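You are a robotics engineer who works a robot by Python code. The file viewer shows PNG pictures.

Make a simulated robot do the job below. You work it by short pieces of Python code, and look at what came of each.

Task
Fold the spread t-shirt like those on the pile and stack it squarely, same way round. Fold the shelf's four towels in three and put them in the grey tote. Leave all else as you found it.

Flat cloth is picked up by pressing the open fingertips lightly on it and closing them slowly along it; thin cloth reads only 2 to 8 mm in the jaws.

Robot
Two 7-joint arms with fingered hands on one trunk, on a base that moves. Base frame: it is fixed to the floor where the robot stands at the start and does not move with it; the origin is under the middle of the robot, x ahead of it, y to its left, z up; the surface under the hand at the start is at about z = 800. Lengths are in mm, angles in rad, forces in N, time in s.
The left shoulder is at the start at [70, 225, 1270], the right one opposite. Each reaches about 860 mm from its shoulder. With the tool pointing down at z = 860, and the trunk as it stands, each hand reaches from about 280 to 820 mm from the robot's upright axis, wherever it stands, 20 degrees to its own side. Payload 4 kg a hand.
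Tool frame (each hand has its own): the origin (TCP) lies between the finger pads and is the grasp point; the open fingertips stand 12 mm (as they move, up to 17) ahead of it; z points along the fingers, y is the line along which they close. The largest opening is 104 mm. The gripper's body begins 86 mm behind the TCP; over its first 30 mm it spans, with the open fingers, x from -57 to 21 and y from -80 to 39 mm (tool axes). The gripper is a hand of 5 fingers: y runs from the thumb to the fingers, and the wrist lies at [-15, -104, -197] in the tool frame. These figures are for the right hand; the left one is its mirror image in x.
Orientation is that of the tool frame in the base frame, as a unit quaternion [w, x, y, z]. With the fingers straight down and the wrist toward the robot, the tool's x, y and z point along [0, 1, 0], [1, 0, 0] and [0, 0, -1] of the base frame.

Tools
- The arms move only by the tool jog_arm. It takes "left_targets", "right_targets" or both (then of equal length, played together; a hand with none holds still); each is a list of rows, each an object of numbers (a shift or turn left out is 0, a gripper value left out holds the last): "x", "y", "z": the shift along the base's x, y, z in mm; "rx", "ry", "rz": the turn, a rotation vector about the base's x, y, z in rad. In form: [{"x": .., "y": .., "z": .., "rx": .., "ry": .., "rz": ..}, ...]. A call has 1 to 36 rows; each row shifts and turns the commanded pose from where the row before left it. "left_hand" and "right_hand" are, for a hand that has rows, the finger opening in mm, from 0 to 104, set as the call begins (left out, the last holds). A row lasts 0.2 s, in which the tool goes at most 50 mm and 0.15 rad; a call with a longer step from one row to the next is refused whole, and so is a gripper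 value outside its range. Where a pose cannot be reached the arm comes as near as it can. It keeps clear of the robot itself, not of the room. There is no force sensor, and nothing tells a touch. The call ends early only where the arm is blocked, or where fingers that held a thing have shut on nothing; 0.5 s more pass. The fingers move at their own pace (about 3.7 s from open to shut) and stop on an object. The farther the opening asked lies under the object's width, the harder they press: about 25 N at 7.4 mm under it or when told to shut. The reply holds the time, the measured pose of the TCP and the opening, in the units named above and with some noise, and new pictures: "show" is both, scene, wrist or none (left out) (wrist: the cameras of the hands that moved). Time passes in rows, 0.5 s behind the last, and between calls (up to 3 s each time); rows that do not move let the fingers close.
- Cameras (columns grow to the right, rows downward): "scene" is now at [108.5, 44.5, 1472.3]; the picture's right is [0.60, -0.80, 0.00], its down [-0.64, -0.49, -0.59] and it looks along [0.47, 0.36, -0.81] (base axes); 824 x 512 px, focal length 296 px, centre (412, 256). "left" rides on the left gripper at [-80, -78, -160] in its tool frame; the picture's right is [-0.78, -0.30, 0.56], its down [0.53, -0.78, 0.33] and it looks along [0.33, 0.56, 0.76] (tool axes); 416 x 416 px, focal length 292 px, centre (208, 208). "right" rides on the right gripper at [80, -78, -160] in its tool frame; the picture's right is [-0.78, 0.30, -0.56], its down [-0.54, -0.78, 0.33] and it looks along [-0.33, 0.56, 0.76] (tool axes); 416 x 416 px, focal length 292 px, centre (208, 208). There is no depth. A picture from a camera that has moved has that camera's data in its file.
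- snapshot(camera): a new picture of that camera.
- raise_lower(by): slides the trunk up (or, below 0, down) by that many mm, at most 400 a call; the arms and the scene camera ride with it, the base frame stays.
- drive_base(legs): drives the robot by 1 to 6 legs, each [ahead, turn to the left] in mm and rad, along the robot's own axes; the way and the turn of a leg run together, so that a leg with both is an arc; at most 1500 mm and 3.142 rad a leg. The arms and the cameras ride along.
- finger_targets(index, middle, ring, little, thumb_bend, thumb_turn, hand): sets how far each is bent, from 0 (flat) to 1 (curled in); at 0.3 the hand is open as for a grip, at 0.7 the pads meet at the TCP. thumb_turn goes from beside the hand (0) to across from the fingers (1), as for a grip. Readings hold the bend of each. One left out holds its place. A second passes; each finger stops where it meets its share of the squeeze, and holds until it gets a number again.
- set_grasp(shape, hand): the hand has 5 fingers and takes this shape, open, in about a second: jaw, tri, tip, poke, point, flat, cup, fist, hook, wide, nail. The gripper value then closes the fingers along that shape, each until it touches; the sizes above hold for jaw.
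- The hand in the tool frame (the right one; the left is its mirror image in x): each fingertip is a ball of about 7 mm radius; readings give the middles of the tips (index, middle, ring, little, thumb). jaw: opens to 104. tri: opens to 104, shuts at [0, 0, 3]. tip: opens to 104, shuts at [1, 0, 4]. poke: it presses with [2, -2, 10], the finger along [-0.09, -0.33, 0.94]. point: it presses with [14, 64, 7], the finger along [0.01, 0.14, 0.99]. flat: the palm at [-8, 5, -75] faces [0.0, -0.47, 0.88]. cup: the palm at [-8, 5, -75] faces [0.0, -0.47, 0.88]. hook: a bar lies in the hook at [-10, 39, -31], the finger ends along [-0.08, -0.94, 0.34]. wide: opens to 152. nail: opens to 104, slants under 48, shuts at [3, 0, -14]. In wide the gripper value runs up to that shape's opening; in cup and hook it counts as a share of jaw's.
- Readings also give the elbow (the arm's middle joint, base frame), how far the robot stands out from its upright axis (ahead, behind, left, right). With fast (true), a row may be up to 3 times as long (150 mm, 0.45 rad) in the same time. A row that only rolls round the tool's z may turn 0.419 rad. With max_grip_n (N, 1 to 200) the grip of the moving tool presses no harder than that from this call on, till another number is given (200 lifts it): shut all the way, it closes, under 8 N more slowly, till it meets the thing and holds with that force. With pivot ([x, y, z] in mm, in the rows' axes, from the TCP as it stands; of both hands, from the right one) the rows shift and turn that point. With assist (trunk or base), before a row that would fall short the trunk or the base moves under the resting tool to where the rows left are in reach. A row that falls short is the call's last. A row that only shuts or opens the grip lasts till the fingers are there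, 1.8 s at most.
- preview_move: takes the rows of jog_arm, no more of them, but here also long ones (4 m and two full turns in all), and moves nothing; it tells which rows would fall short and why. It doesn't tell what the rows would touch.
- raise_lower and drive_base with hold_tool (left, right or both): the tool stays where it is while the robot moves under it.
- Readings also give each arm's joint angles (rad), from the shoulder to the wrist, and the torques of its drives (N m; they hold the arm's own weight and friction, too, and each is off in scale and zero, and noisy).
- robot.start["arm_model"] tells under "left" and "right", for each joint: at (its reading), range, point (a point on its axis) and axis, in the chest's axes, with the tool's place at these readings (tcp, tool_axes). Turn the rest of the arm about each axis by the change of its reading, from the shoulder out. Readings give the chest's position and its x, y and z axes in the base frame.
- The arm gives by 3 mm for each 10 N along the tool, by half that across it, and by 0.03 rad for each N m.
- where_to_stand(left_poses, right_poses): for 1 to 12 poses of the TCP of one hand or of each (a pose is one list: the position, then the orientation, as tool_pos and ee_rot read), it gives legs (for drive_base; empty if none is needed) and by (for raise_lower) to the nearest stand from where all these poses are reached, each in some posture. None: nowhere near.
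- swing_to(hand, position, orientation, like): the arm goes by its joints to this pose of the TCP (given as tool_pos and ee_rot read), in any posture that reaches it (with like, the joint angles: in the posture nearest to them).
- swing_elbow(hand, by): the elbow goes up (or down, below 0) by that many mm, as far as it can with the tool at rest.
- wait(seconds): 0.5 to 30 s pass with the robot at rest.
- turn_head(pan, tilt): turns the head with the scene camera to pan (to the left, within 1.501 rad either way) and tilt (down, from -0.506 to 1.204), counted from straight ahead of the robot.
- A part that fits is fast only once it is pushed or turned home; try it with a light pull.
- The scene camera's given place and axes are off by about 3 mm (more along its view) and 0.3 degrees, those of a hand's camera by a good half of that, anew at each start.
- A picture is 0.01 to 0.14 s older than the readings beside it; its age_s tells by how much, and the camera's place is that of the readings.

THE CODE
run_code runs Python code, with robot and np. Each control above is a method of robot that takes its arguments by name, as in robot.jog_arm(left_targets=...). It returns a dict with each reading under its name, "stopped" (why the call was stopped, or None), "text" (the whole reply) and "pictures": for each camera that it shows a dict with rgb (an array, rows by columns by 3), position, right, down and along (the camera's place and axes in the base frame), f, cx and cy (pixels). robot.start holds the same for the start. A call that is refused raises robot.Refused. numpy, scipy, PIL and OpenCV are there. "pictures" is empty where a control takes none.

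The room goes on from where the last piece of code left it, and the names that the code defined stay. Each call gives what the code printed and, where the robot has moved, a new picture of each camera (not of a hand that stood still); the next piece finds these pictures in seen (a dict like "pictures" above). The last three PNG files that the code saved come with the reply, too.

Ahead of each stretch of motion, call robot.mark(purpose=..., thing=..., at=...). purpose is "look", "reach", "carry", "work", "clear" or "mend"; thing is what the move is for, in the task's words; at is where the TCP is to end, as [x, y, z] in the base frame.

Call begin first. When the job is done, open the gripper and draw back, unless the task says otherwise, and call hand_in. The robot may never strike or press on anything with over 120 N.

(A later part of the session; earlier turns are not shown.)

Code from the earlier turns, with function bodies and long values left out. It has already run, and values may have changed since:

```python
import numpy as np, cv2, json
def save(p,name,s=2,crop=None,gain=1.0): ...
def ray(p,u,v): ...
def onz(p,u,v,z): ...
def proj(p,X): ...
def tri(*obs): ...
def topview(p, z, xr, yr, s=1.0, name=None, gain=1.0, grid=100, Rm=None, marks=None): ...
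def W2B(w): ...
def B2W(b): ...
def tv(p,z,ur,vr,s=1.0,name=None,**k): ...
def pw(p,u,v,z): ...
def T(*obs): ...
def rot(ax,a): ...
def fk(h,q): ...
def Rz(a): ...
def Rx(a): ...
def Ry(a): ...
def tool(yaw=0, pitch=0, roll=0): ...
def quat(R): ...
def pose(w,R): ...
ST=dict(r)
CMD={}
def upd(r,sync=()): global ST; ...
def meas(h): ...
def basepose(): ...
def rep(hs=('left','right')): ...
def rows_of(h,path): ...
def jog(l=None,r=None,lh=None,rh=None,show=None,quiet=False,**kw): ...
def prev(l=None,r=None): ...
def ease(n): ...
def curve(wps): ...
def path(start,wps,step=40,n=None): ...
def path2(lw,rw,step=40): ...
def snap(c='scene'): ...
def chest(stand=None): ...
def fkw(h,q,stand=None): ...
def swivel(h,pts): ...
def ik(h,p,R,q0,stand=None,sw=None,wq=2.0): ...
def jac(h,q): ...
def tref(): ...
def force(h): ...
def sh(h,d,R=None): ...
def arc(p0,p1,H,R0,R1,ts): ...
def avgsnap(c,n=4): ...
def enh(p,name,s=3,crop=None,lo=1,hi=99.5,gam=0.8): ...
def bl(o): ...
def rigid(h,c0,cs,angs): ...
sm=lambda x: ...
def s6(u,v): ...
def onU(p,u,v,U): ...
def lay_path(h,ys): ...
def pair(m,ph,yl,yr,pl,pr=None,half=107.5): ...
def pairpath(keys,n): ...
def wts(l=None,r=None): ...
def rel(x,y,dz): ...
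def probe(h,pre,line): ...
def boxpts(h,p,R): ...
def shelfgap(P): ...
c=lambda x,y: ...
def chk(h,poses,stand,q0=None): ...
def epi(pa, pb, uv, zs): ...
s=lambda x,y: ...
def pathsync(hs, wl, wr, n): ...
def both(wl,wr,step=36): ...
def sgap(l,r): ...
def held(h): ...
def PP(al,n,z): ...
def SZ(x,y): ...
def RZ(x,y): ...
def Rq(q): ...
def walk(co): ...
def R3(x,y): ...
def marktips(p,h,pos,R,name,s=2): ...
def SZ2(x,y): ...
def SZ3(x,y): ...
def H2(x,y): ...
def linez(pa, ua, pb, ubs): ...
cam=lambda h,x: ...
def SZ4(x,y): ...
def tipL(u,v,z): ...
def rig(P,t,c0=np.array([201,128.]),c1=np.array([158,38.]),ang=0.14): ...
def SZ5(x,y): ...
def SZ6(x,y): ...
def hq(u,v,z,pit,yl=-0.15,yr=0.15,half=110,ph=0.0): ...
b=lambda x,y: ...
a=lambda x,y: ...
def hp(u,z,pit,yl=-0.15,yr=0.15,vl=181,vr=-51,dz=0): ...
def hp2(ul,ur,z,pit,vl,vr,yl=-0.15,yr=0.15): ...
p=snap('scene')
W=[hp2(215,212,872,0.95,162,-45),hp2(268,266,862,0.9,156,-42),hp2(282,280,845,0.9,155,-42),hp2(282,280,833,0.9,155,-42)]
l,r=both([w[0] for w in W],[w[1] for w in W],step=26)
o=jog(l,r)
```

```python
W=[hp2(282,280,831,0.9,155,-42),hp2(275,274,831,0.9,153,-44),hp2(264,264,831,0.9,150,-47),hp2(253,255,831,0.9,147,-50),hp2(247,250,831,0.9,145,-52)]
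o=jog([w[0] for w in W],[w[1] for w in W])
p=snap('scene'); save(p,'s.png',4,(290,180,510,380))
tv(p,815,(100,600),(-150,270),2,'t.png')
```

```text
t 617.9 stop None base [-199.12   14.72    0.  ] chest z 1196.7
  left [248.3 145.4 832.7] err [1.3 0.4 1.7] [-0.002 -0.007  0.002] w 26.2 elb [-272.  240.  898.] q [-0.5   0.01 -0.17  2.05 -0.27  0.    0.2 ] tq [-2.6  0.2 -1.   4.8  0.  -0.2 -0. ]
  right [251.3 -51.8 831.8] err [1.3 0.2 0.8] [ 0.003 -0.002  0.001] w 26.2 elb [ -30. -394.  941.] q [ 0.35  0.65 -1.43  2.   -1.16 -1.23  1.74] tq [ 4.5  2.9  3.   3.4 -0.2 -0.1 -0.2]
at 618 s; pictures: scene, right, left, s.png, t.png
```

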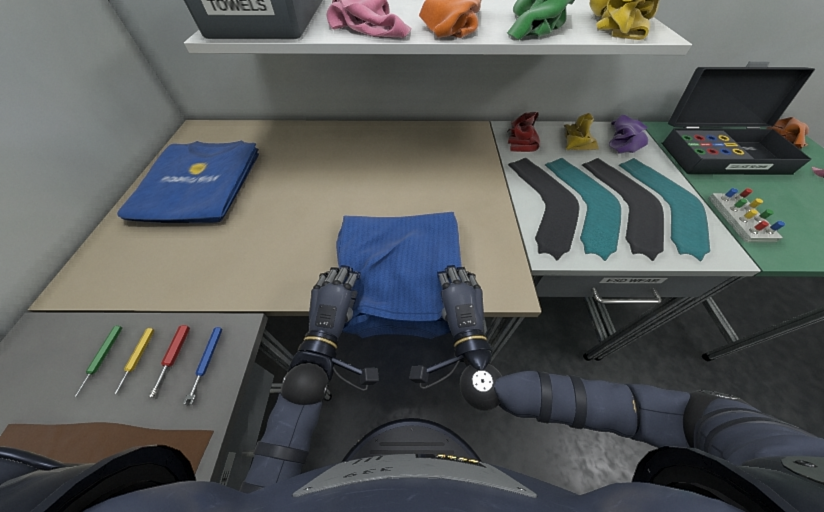

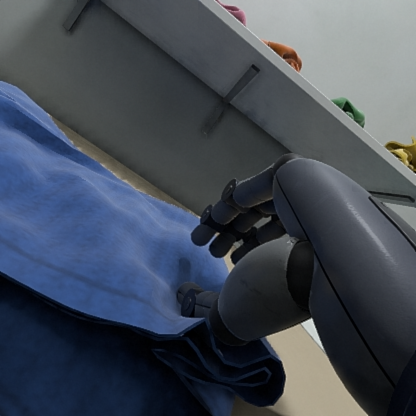

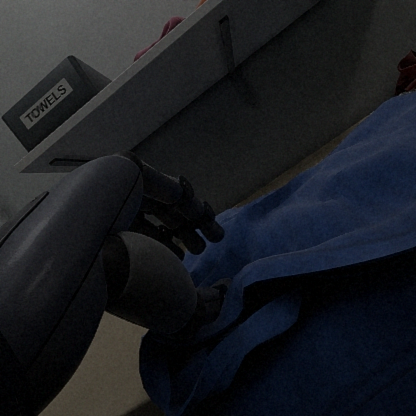

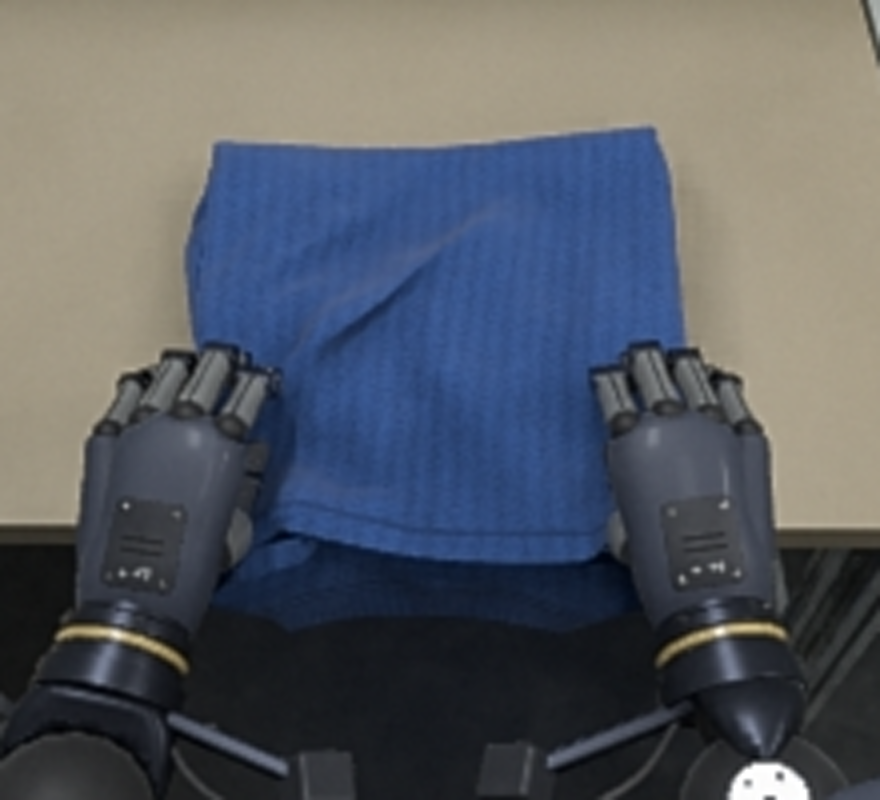

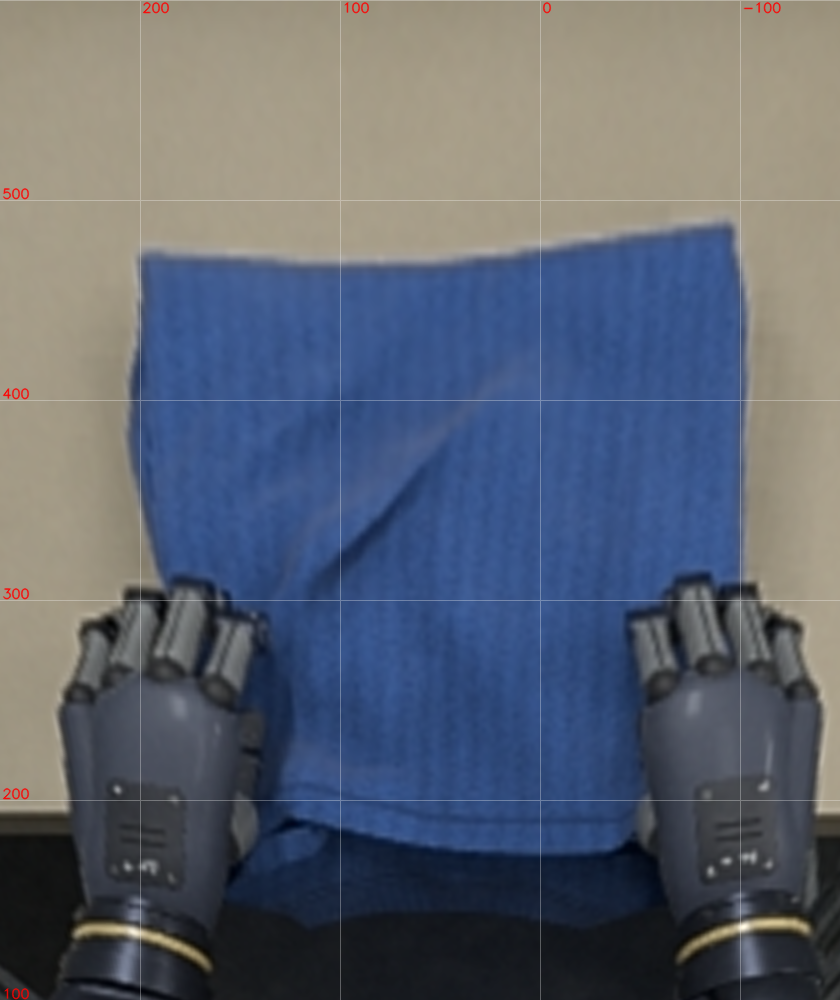

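```python
robot.mark(purpose='reach',thing='folded t-shirt, both shoulder corners',at=list(W2B([186,48,806])))
W1=[hp2(247,250,840,0.9,145,-52),hp2(244,246,856,0.9,145,-52)]
W=[hp2(205,205,876,1.0,148,-54),hp2(150,150,868,1.18,152,-57),hp2(128,128,838,1.28,153,-58),hp2(126,126,812,1.3,153,-58)]
sv=dict(CMD); CMD['left'],CMD['right']=W1[-1]
l,r=both([w[0] for w in W],[w[1] for w in W],step=20); CMD.update(sv)
o=prev([w[0] for w in W1]+l,[w[1] for w in W1]+r); print(len(l),o['text'][:300])
print([round(np.linalg.norm(cam('left',a)-cam('right',b))) for a,b in zip(l,r)])
assert 'every row' in o['text']
o=jog([w[0] for w in W1],[w[1] for w in W1],quiet=True)
o=jog(l,r,lh=90,rh=90)
p=snap('scene'); save(p,'s.png',4,(290,180,510,380))
PL=avgsnap('left',4);PR=avgsnap('right',2); enh(PL,'l.png',2); enh(PR,'r.png',2)
```

```text
every row is in reach
left fingertips at the last pose, as now bent (base frame): [[68.0, 187.0, 829.0], [64.0, 203.0, 829.0], [57.0, 219.0, 831.0], [40.0, 230.0, 836.0], [54.0, 189.0, 791.0]]
right fingertips at the last pose, as now bent (base frame): [[144.0, 6.0, 829.0], [153.0, -9.0, 829.0], [158.0, -24.0, 830.0], [157.0, -43.0, 836.0], [138.0, -5.0, 791.0]]
10 every row is in reach
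left fingertips at the last pose, as now bent (base frame): [[68.0, 187.0, 829.0], [64.0, 203.0, 829.0], [57.0, 219.0, 831.0], [40.0, 230.0, 836.0], [54.0, 189.0, 791.0]]
right fingertips at the last pose, as now bent (base frame): [[144.0, 6.0, 829.0], [153.0, -9.0, 829.0], [1
[92, 94, 96, 99, 102, 104, 105, 105, 105, 105]
t 622.2 stop None base [-199.12   14.72    0.  ] chest z 1196.8
  left [126.5 153.2 811.3] err [ 0.5  0.2 -0.7] [ 0.    -0.001 -0.001] w 92.6 elb [-335.  265.  939.] q [-0.73  0.09 -0.2   1.77  0.04  0.91 -0.11] tq [-3.2 -0.5 -1.   6.  -0.1  1.2 -0. ]
  right [126.8 -58.1 811.4] err [ 0.8 -0.1 -0.6] [-0.     0.     0.003] w 90.6 elb [ -85. -377.  915.] q [ 0.15  0.59 -1.64  1.72 -1.84 -1.61  2.03] tq [ 2.9  2.1  2.1  3.8 -0.7 -0.4 -0. ]
at 622 s; pictures: scene, right, left, s.png, l.png, r.png
```

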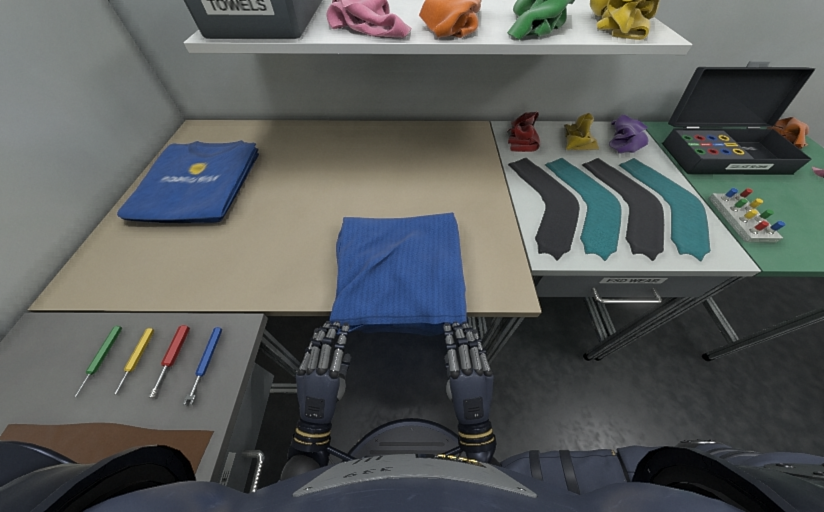

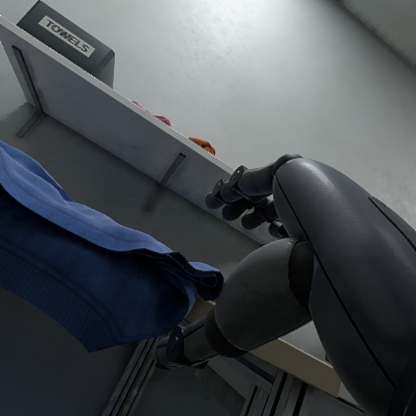

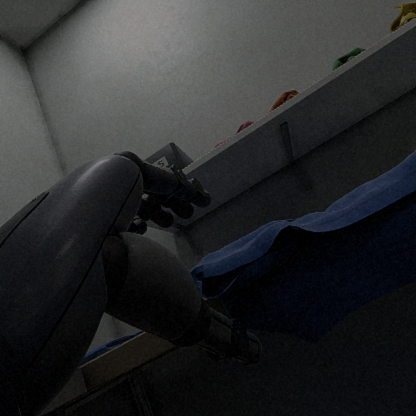

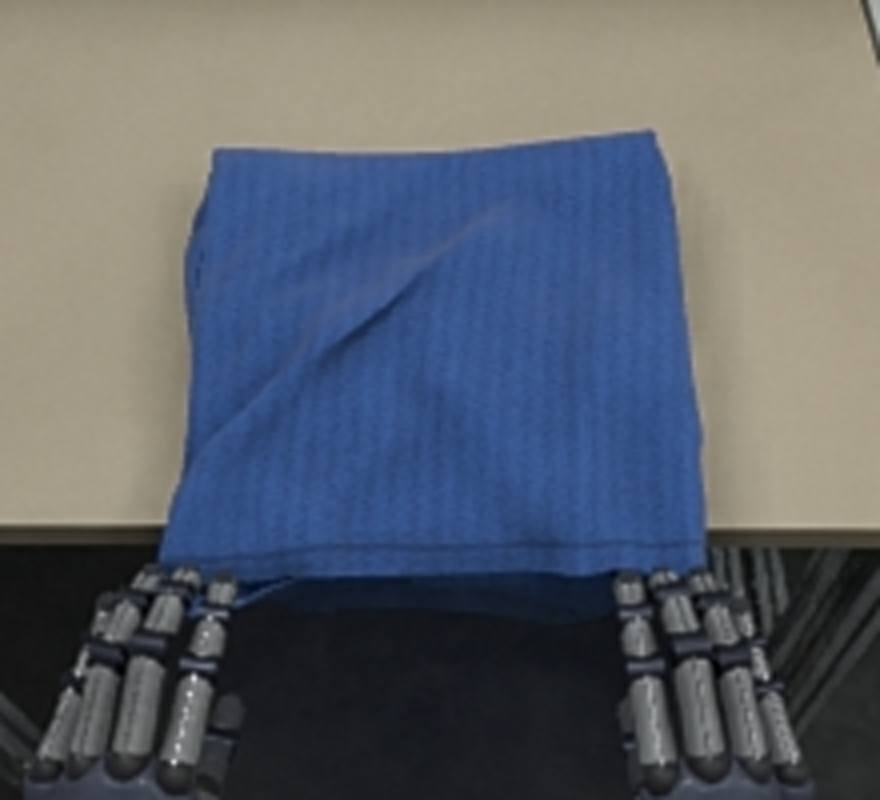

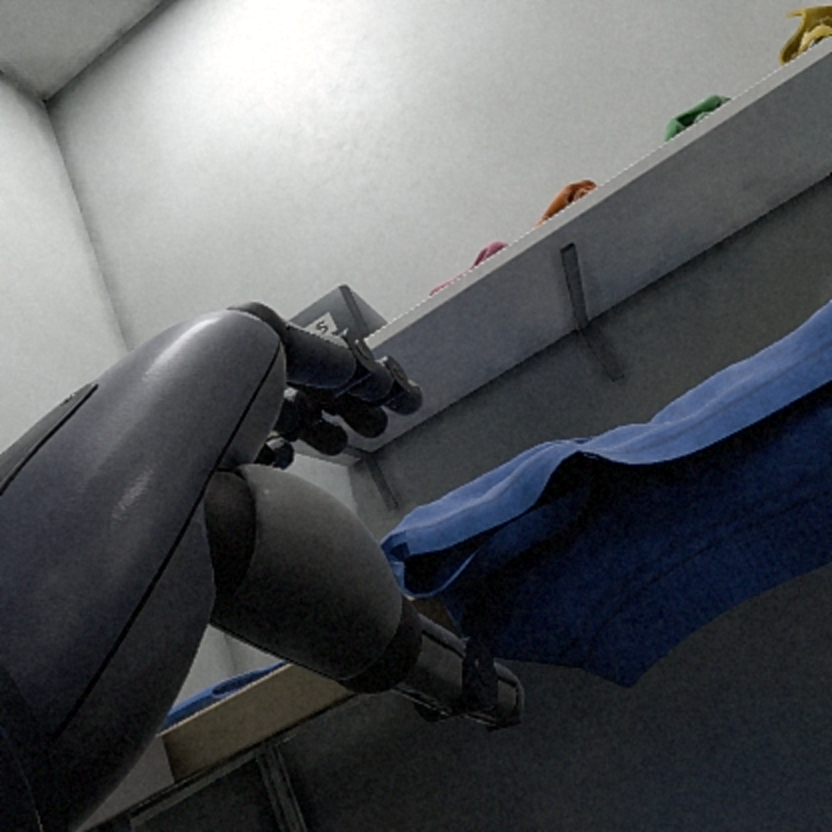

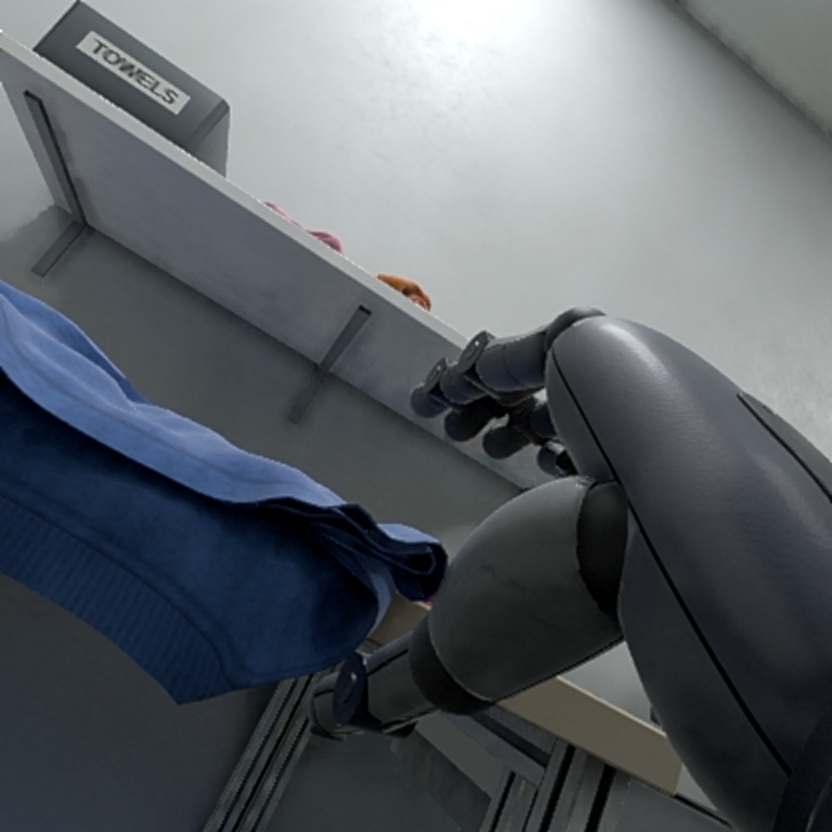

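```python
print('R collar tip',T((PR,90,351.5),(p,290+560/4,180+622/4)))
for U in (150,165,180):
    print(U,'R',[np.round(onU(PR,x/2,y/2,U)) for x,y in [(180,703),(280,682),(340,660),(385,605),(445,570),(340,505)]])
    print(U,'L',[np.round(onU(PL,x/2,y/2,U)) for x,y in [(628,685),(560,665),(500,658),(450,610),(385,550),(580,452)]])
tv(p,812,(100,600),(-150,270),2,'t.png')
for h in ('left','right'):
    P_,R_=meas(h); print(np.round([P_+R_@np.array(f) for f in ST[h+'_fingertips']]))
```

```text
R collar tip (array([174.4, -26.6, 727.9]), [0.5, 0.5])
150 R [array([150., -25., 733.]), array([150., -50., 751.]), array([150., -65., 765.]), array([150., -71., 788.]), array([150., -86., 809.]), array([150., -40., 811.])]
150 L [array([150., 125., 741.]), array([150., 142., 754.]), array([150., 159., 764.]), array([150., 168., 786.]), array([150., 180., 816.]), array([150., 100., 812.])]
165 R [array([165., -26., 730.]), array([165., -53., 749.]), array([165., -69., 764.]), array([165., -76., 788.]), array([165., -92., 811.]), array([165., -42., 813.])]
165 L [array([165., 127., 738.]), array([165., 145., 753.]), array([165., 163., 763.]), array([165., 172., 786.]), array([165., 186., 818.]), array([165., 100., 814.])]
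180 R [array([180., -28., 727.]), array([180., -56., 746.]), array([180., -74., 763.]), array([180., -80., 789.]), array([180., -98., 813.]), array([180., -44., 815.])]
180 L [array([180., 129., 735.]), array([180., 148., 751.]), array([180., 167., 762.]), array([180., 177., 787.]), array([180., 192., 821.]), array([180., 100., 817.])]
[[143. 145. 860.]
 [145. 162. 861.]
 [145. 179. 861.]
 [132. 195. 863.]
 [116. 155. 760.]]
[[144. -49. 861.]
 [147. -67. 861.]
 [145. -82. 862.]
 [132. -99. 862.]
 [115. -60. 759.]]
at 622 s; pictures: t.png
```

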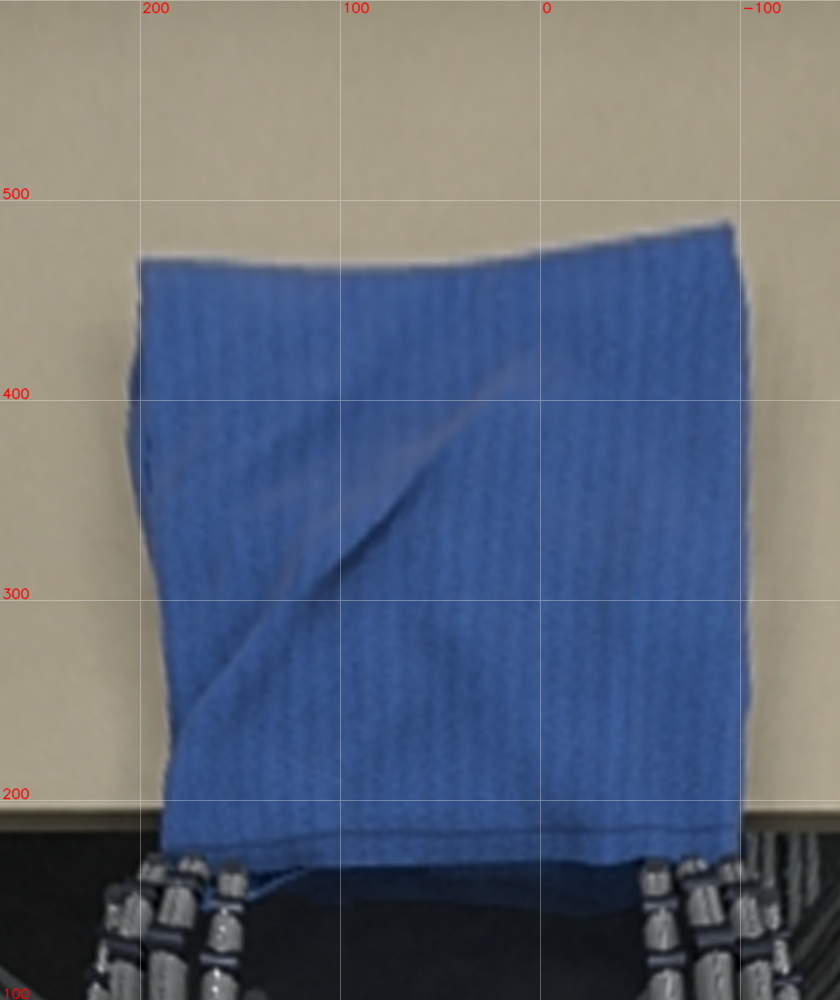

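```python
W=[hp2(138,138,800,1.3,153,-58),hp2(165,165,797,1.3,153,-58),hp2(198,198,797,1.3,153,-58)]
l,r=both([w[0] for w in W],[w[1] for w in W],step=16)
o=prev(l,r); print(len(l),o['text'][:100]); assert 'every row' in o['text']
o=jog(l,r,lh=104,rh=104)
for h in ('left','right'):
    P_,R_=meas(h); print(np.round([P_+R_@np.array(f) for f in ST[h+'_fingertips']])[[0,4]])
PL=avgsnap('left',4);PR=avgsnap('right',2); enh(PL,'l.png',2,gam=0.6); enh(PR,'r.png',2,gam=0.6)
```

```text
every row is in reach
left fingertips at the last pose, as now bent (base frame): [[142.0, 217.0, 845.0], [138.0, 233.0, 845.0], [130.0, 249.0, 846.0], [112.0, 259.0, 847.0], [113.0, 215.0, 744.0]]
right fingertips at the last pose, as now bent (base frame): [[218.0, 38.0, 845.0], [227.0, 24.0, 845.0], [232.0, 8.0, 847.0], [227.0, -13.0, 847.0], [196.0, 18.0, 744.0]]
7 every row is in reach
left fingertips at the last pose, as now bent (base frame): [[142.0, 217.0, 84
t 624.1 stop None base [-199.12   14.72    0.  ] chest z 1196.1
  left [198.9 153.1 795.5] err [ 0.9  0.1 -1.5] [0.001 0.001 0.001] w 94.9 elb [-265.  303.  901.] q [-0.48  0.22 -0.35  1.65  0.32  0.86 -0.29] tq [-1.2  0.5  0.   6.8 -0.3  1.   0. ]
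  right [199.4 -58.3 795.8] err [ 1.4 -0.3 -1.2] [-0.001  0.003  0.002] w 96.0 elb [ -53. -366.  914.] q [ 0.26  0.55 -1.58  1.61 -1.74 -1.52  2.14] tq [ 4.4  1.9  2.9  4.  -0.8 -0.6 -0.1]
[[217. 145. 850.]
 [185. 155. 739.]]
[[217. -50. 852.]
 [184. -60. 739.]]
at 625 s; pictures: scene, right, left, l.png, r.png
```

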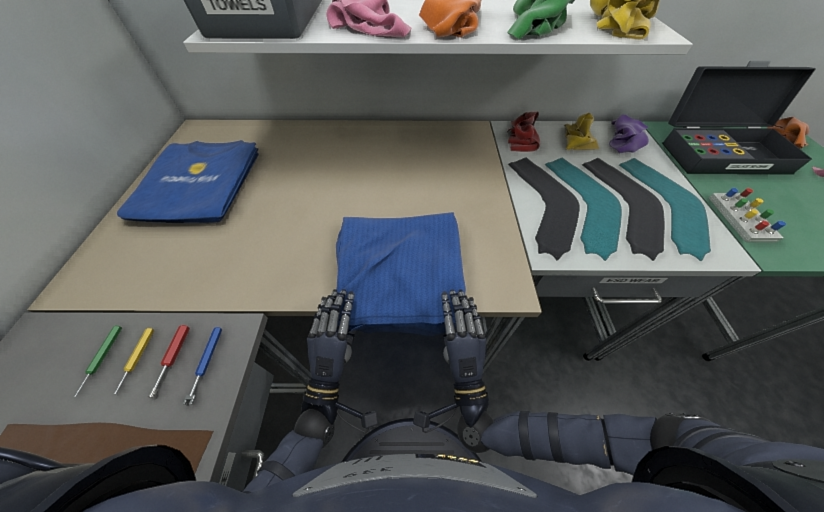

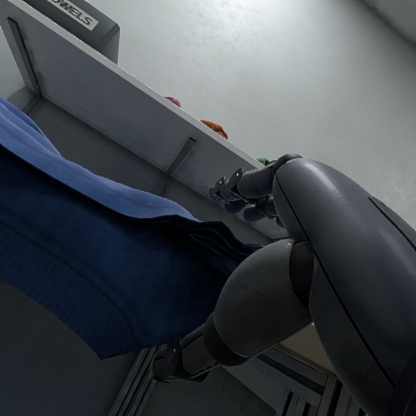

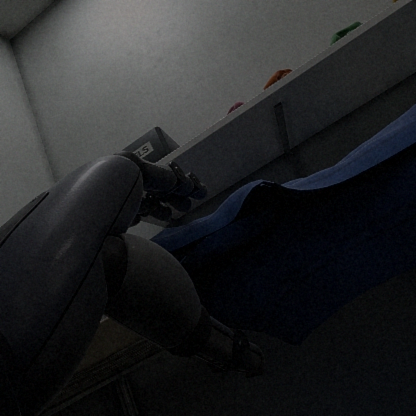

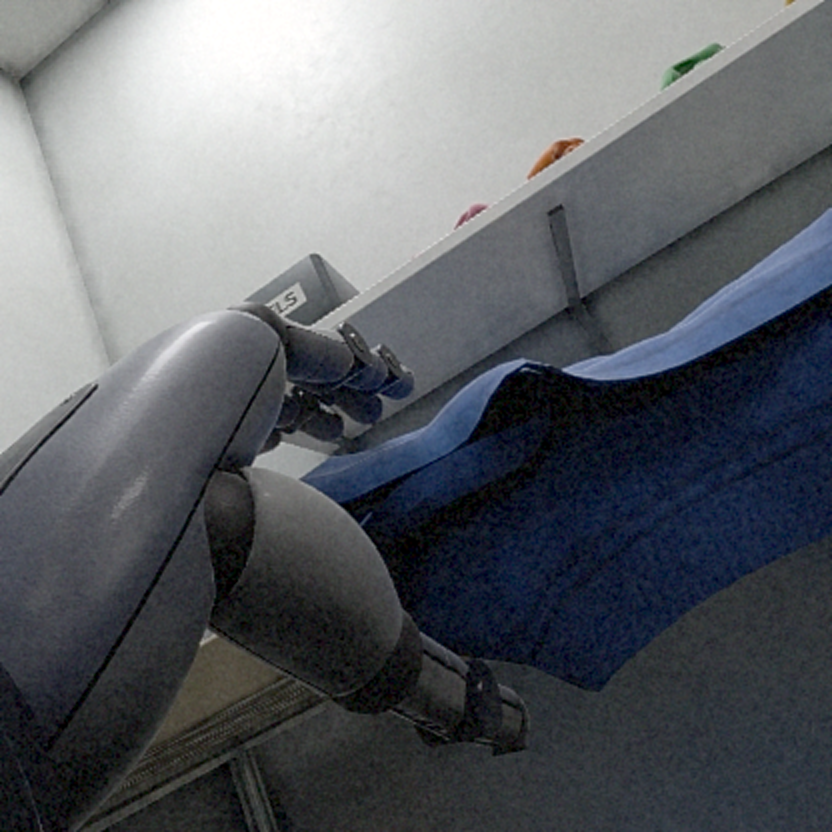

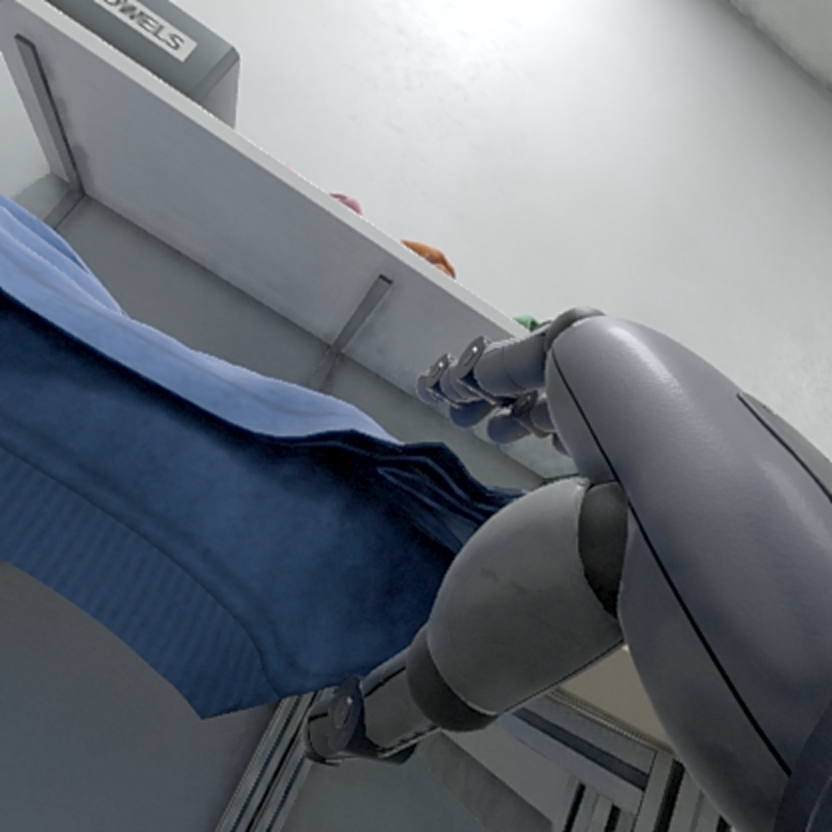

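```python
n=15
W=[hp2(198-12*min(1,(i+1)/13),198-12*min(1,(i+1)/13),797+11*(i+1)/n,1.3,153,-58) for i in range(n)]
W+= [W[-1]]
o=jog([w[0] for w in W],[w[1] for w in W],lh=0,rh=0)
for h in ('left','right'): print(np.round(ST[h+'_fingertips'])[[0,1,4]],held(h))
PL=avgsnap('left',4);PR=avgsnap('right',2); enh(PL,'l.png',2,gam=0.6); enh(PR,'r.png',2,gam=0.6)
p=snap('scene'); save(p,'s.png',4,(290,180,510,380))
```

```text
t 631.1 stop None base [-199.12   14.72    0.  ] chest z 1196.2
  left [186.  152.8 808.2] err [-0.  -0.2  0.2] [-0.    -0.003  0.001] w 0.0 elb [-278.  305.  908.] q [-0.53  0.22 -0.34  1.71  0.32  0.84 -0.3 ] tq [-2.3  1.6 -0.3  5.3 -0.2  0.3 -0. ]
  right [185.6 -58.3 807. ] err [-0.4 -0.3 -1. ] [-0.002  0.001  0.   ] w 5.8 elb [ -60. -372.  916.] q [ 0.24  0.57 -1.58  1.67 -1.76 -1.52  2.1 ] tq [ 4.   2.   2.5  3.5 -0.4 -0.3 -0.2]
[[ -7.  10.   5.]
 [ 12.   8.   6.]
 [  0. -15.   5.]] True
[[  6.   7.   5.]
 [-11.   8.   4.]
 [  0. -19.   4.]] True
at 632 s; pictures: scene, right, left, l.png, r.png, s.png
```

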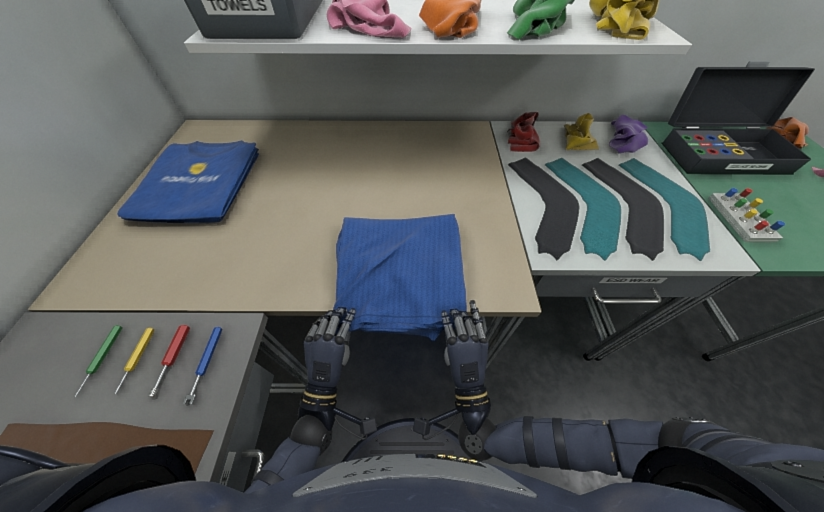

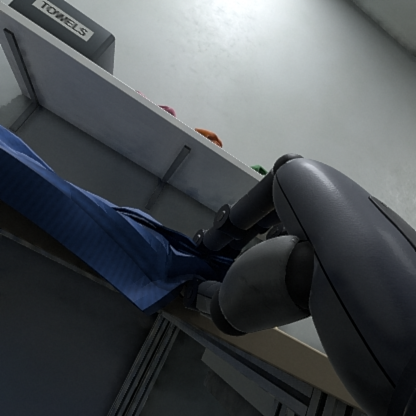

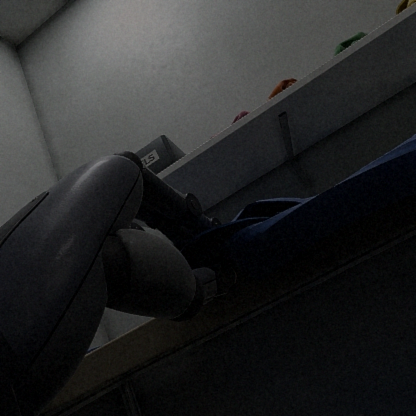

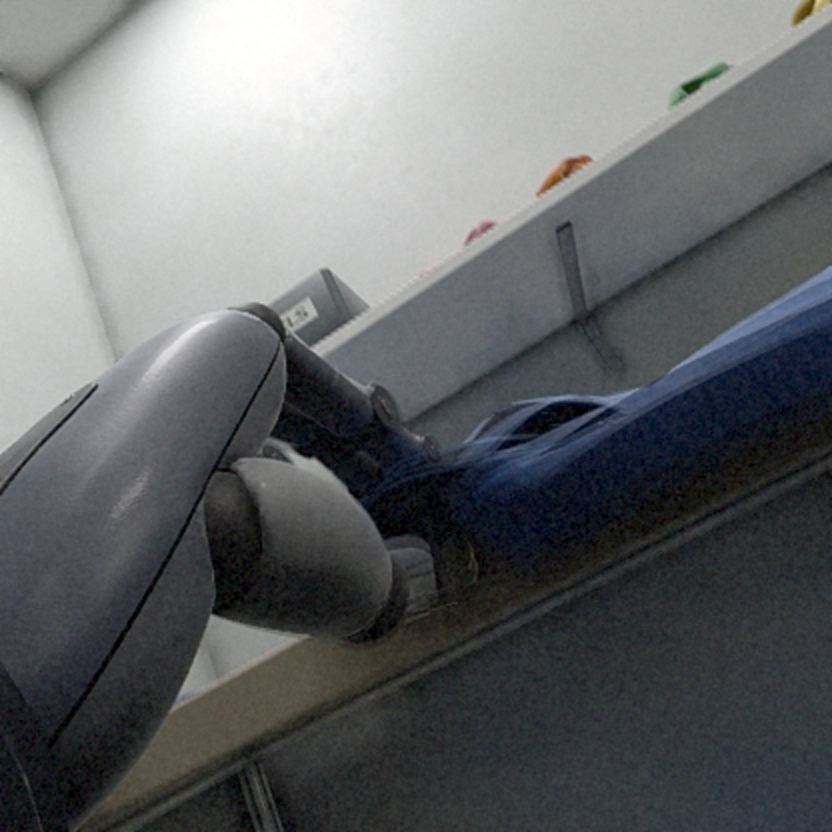

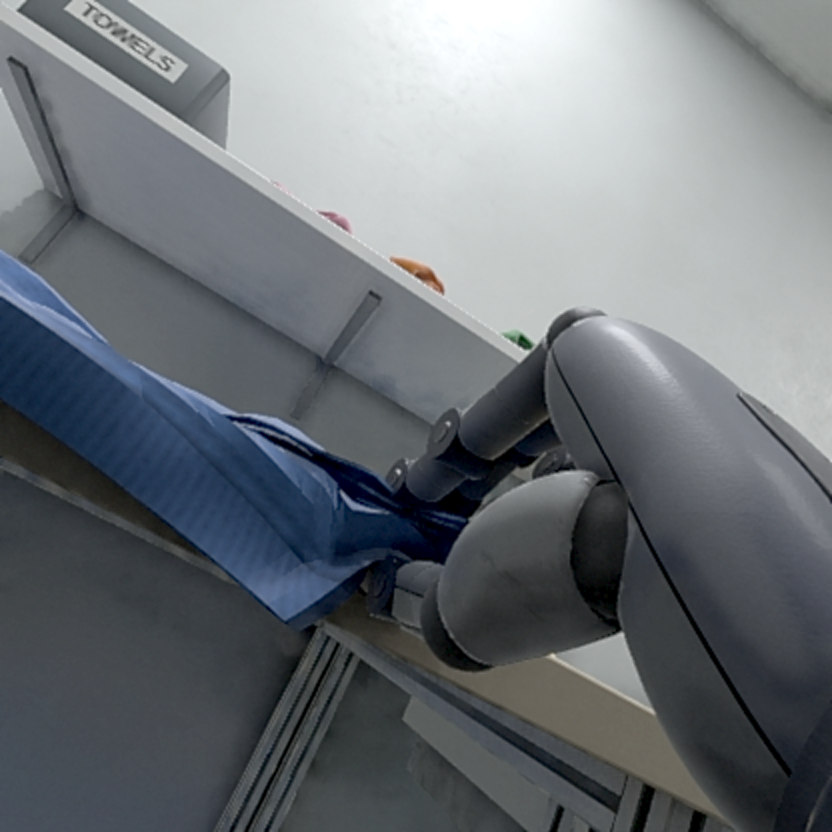

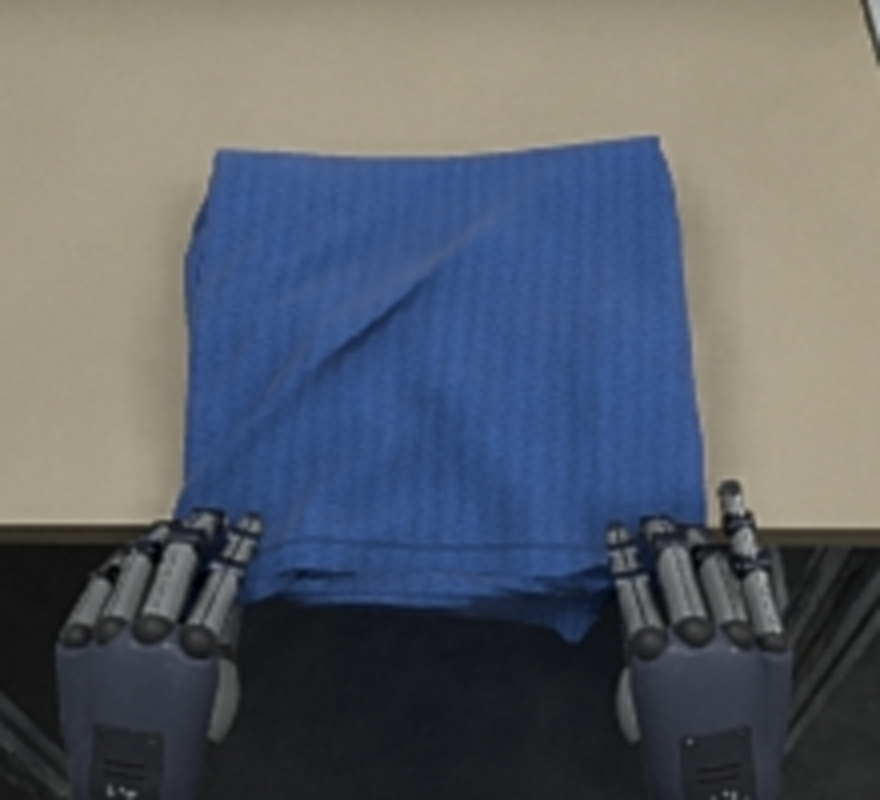

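```python
o=robot.snapshot(camera='left'); upd(o) if 'left_fingertips' in o else None
print(list(o.keys()))
for h in ('left','right'):
    P_,R_=meas(h); print(np.round(ST[h+'_fingertips']),np.round([P_+R_@np.array(f) for f in ST[h+'_fingertips']]))
PL=avgsnap('left',4); enh(PL,'l.png',2,gam=0.5)
```

```text
['stopped', 'text', 'taken', 'pictures']
[[ -7.  10.   5.]
 [ 12.   8.   6.]
 [ 28.   6.   2.]
 [ 43.   3. -12.]
 [  0. -15.   5.]] [[192. 145. 816.]
 [196. 163. 815.]
 [194. 180. 813.]
 [182. 197. 814.]
 [187. 153. 792.]]
[[  6.   7.   5.]
 [-11.   8.   4.]
 [-27.   8.   1.]
 [-43.  56. -19.]
 [  0. -19.   4.]] [[ 192.  -51.  812.]
 [ 193.  -68.  814.]
 [ 193.  -85.  815.]
 [ 189. -101.  867.]
 [ 184.  -58.  787.]]
at 632 s; pictures: l.png
```

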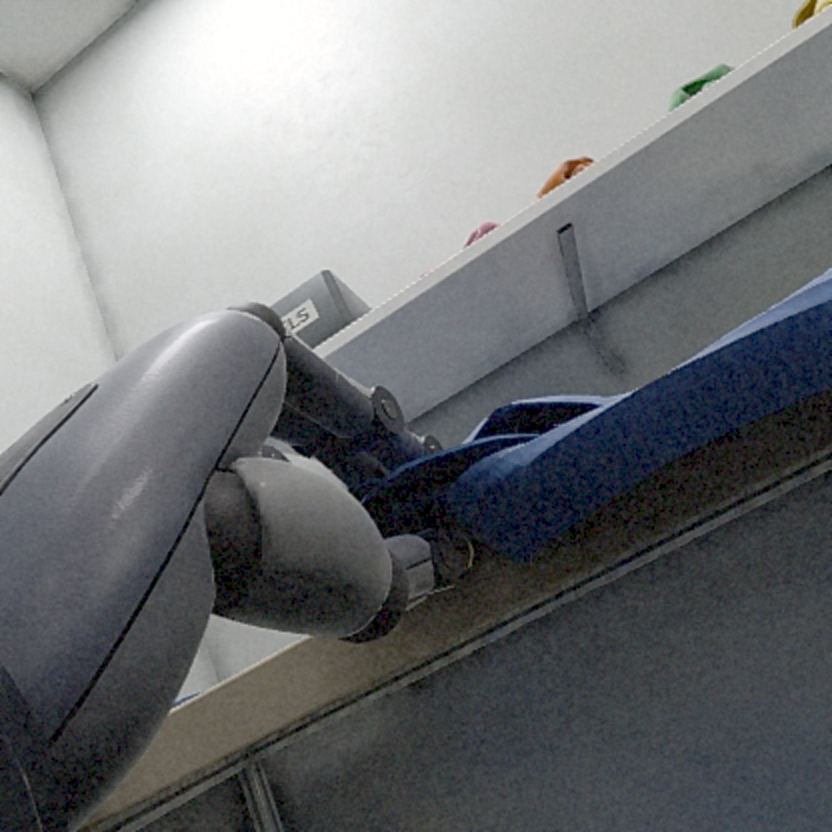

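```python
robot.mark(purpose='carry',thing='folded t-shirt to the pile',at=list(W2B([720,655,870])))
W=[hp2(186,186,822,1.3,153,-58),hp2(200,200,890,1.15,153,-58),hp2(255,255,990,0.9,160,-51),hp2(335,335,1085,0.7,185,-26,-0.15,0.2),hp2(385,365,1150,0.62,260,50,-0.17,0.3)]
l,r=both([w[0] for w in W],[w[1] for w in W],step=30)
print(len(l),[round(np.linalg.norm(cam('left',a)-cam('right',b))) for a,b in zip(l,r)])
print([round(np.linalg.norm(a[0]-b[0])) for a,b in zip(l,r)])
o=prev(l,r); print(o['text'][:100]); assert 'every row' in o['text']
o=jog(l,r)
for h in ('left','right'): print(np.round(ST[h+'_fingertips'])[[0,1,4]],held(h))
PL=avgsnap('left',3);PR=avgsnap('right',2); enh(PL,'l.png',2,gam=0.7); enh(PR,'r.png',2,gam=0.7)
p=snap('scene'); save(p,'s.png',3,(150,20,550,340))
```

```text
16 [105, 105, 106, 106, 106, 106, 105, 106, 107, 109, 110, 113, 118, 124, 128, 130]
[211, 211, 211, 211, 211, 211, 211, 211, 211, 211, 211, 211, 211, 211, 211, 211]
left hand would fall short: row 9 (row 9: joint 4 at its end (1 is at the shoulder); short by 32.0 mm and 0.052 rad; another posture of the arm reaches the last pose; with assist the robot looks for a place from which the rows are in reach)
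left fingertips at the last pose, as now bent (base frame): [[267.0, 384.0, 1150.0], [262.0, 402.0, 1149.0], [250.0, 418.0, 1150.0], [239.0, 430.0, 1160.0], [247.0, 386.0, 1140.0]]
right fingertips at the last pose, as now bent (base frame): [[319.0, 197.0, 1147.0], [330.0, 184.0, 1147.0], [338.0, 168.0, 1150.0], [372.0, 178.0, 1196.0], [309.0, 182.0, 1138.0]]
left hand would fall short: row 9 (row 9: joint 4 at its end (1 is at the shoulder); short by 32.0 m
Traceback (most recent call last):
  File "code230", line 6, in <module>
    o=prev(l,r); print(o['text'][:100]); assert 'every row' in o['text']
                                                ^^^^^^^^^^^^^^^^^^^^^^^^
AssertionError
at 632 s; pictures: scene
```

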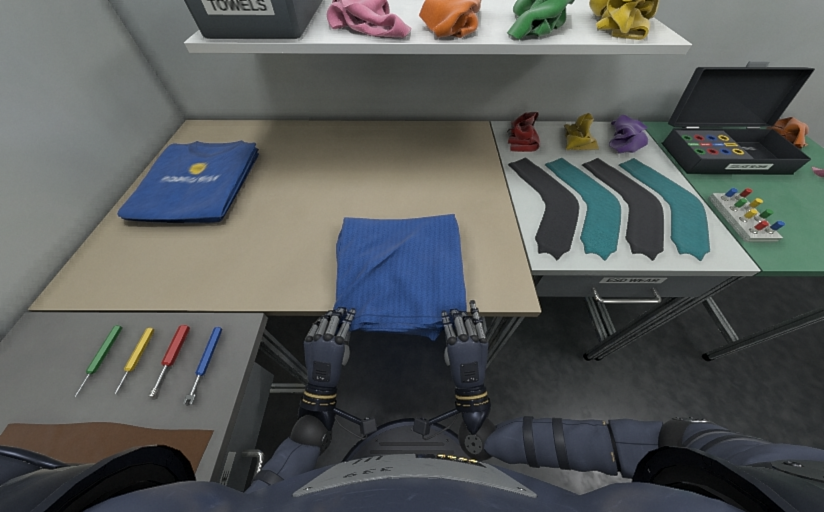

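```python
def pp(cu,cv,z,ph,yl,yr,pit,half=105.5):
    d=np.array([-np.sin(ph),np.cos(ph),0])*half; c=np.array([cu,cv,z],float)
    return (c+d,tool(yl,pit)),(c-d,tool(yr,pit))
W=[pp(186,47.5,822,0,-0.15,0.15,1.3),pp(215,47.5,890,0,-0.15,0.15,1.13),pp(300,52,990,0,-0.15,0.15,0.88),pp(385,90,1085,-0.03,-0.17,0.2,0.68),pp(410,190,1150,-0.2,-0.22,0.32,0.6),pp(362,375,1168,-0.5,-0.294,0.506,0.6)]
l,r=both([w[0] for w in W],[w[1] for w in W],step=32)
print(len(l),[round(np.linalg.norm(cam('left',a)-cam('right',b))) for a,b in zip(l,r)])
print([round(np.linalg.norm(a[0]-b[0])) for a,b in zip(l,r)])
o=prev(l,r); print(o['text'][:100]); assert 'every row' in o['text']
o=jog(l,r)
for h in ('left','right'): print(np.round(ST[h+'_fingertips'])[[0,1,4]],held(h))
PL=avgsnap('left',3);PR=avgsnap('right',2); enh(PL,'l.png',2,gam=0.7); enh(PR,'r.png',2,gam=0.7)
p=snap('scene'); save(p,'s.png',3,(0,20,400,340))
```

```text
24 [105, 105, 106, 106, 106, 106, 105, 105, 107, 109, 111, 113, 119, 127, 135, 141, 146, 152, 158, 165, 173, 181, 187, 190]
[211, 211, 211, 211, 211, 211, 211, 211, 211, 211, 211, 211, 211, 212, 212, 211, 210, 209, 208, 208, 208, 209, 210, 211]
every row is in reach
left fingertips at the last pose, as now bent (base frame): [[211.0, 584.0, 1167.0], [208.0, 603.0, 1167.0], [199.0, 620.0, 1167.0], [189.0, 633.0, 1178.0], [191.0, 589.0, 1158.0]]
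right fingertips at the last pose, as now bent (base frame): [[177.0, 390.0, 1165.0], [191.0, 380.0, 1165.0], [202.0, 366.0, 1167.0], [234.0, 383.0, 1213.0], [171.0, 374.0, 1156.0]]
every row is in reach
left fingertips at the last pose, as now bent (base frame): [[211.0, 584.0, 11
t 637.7 stop None base [-199.12   14.72    0.  ] chest z 1197.0
  left [ 412.9  467.2 1166.4] err [ 0.4 -0.4 -1.6] [-0.004  0.001  0.005] w 0.0 elb [  50.  459. 1028.] q [ 0.74  0.7   0.32  1.62  1.06 -1.4  -0.36] tq [12.4  8.2  2.6  4.6  0.2  1.3  0. ]
  right [ 312.   282.3 1166.1] err [ 0.5 -0.1 -1.9] [-0.001 -0.003 -0.007] w 0.0 elb [ 191. -128. 1215.] q [ 1.61 -0.19 -1.39  1.59  0.42 -1.36  1.31] tq [12.2  0.9  8.3  0.5 -0.8  0.2 -0.1]
[[ -8.  11.   6.]
 [ 11.   7.   5.]
 [ -3. -10.   5.]] True
[[  6.   4.   4.]
 [-14.   2.   4.]
 [  2. -15.   2.]] True
at 638 s; pictures: scene, right, left, l.png, r.png, s.png
```

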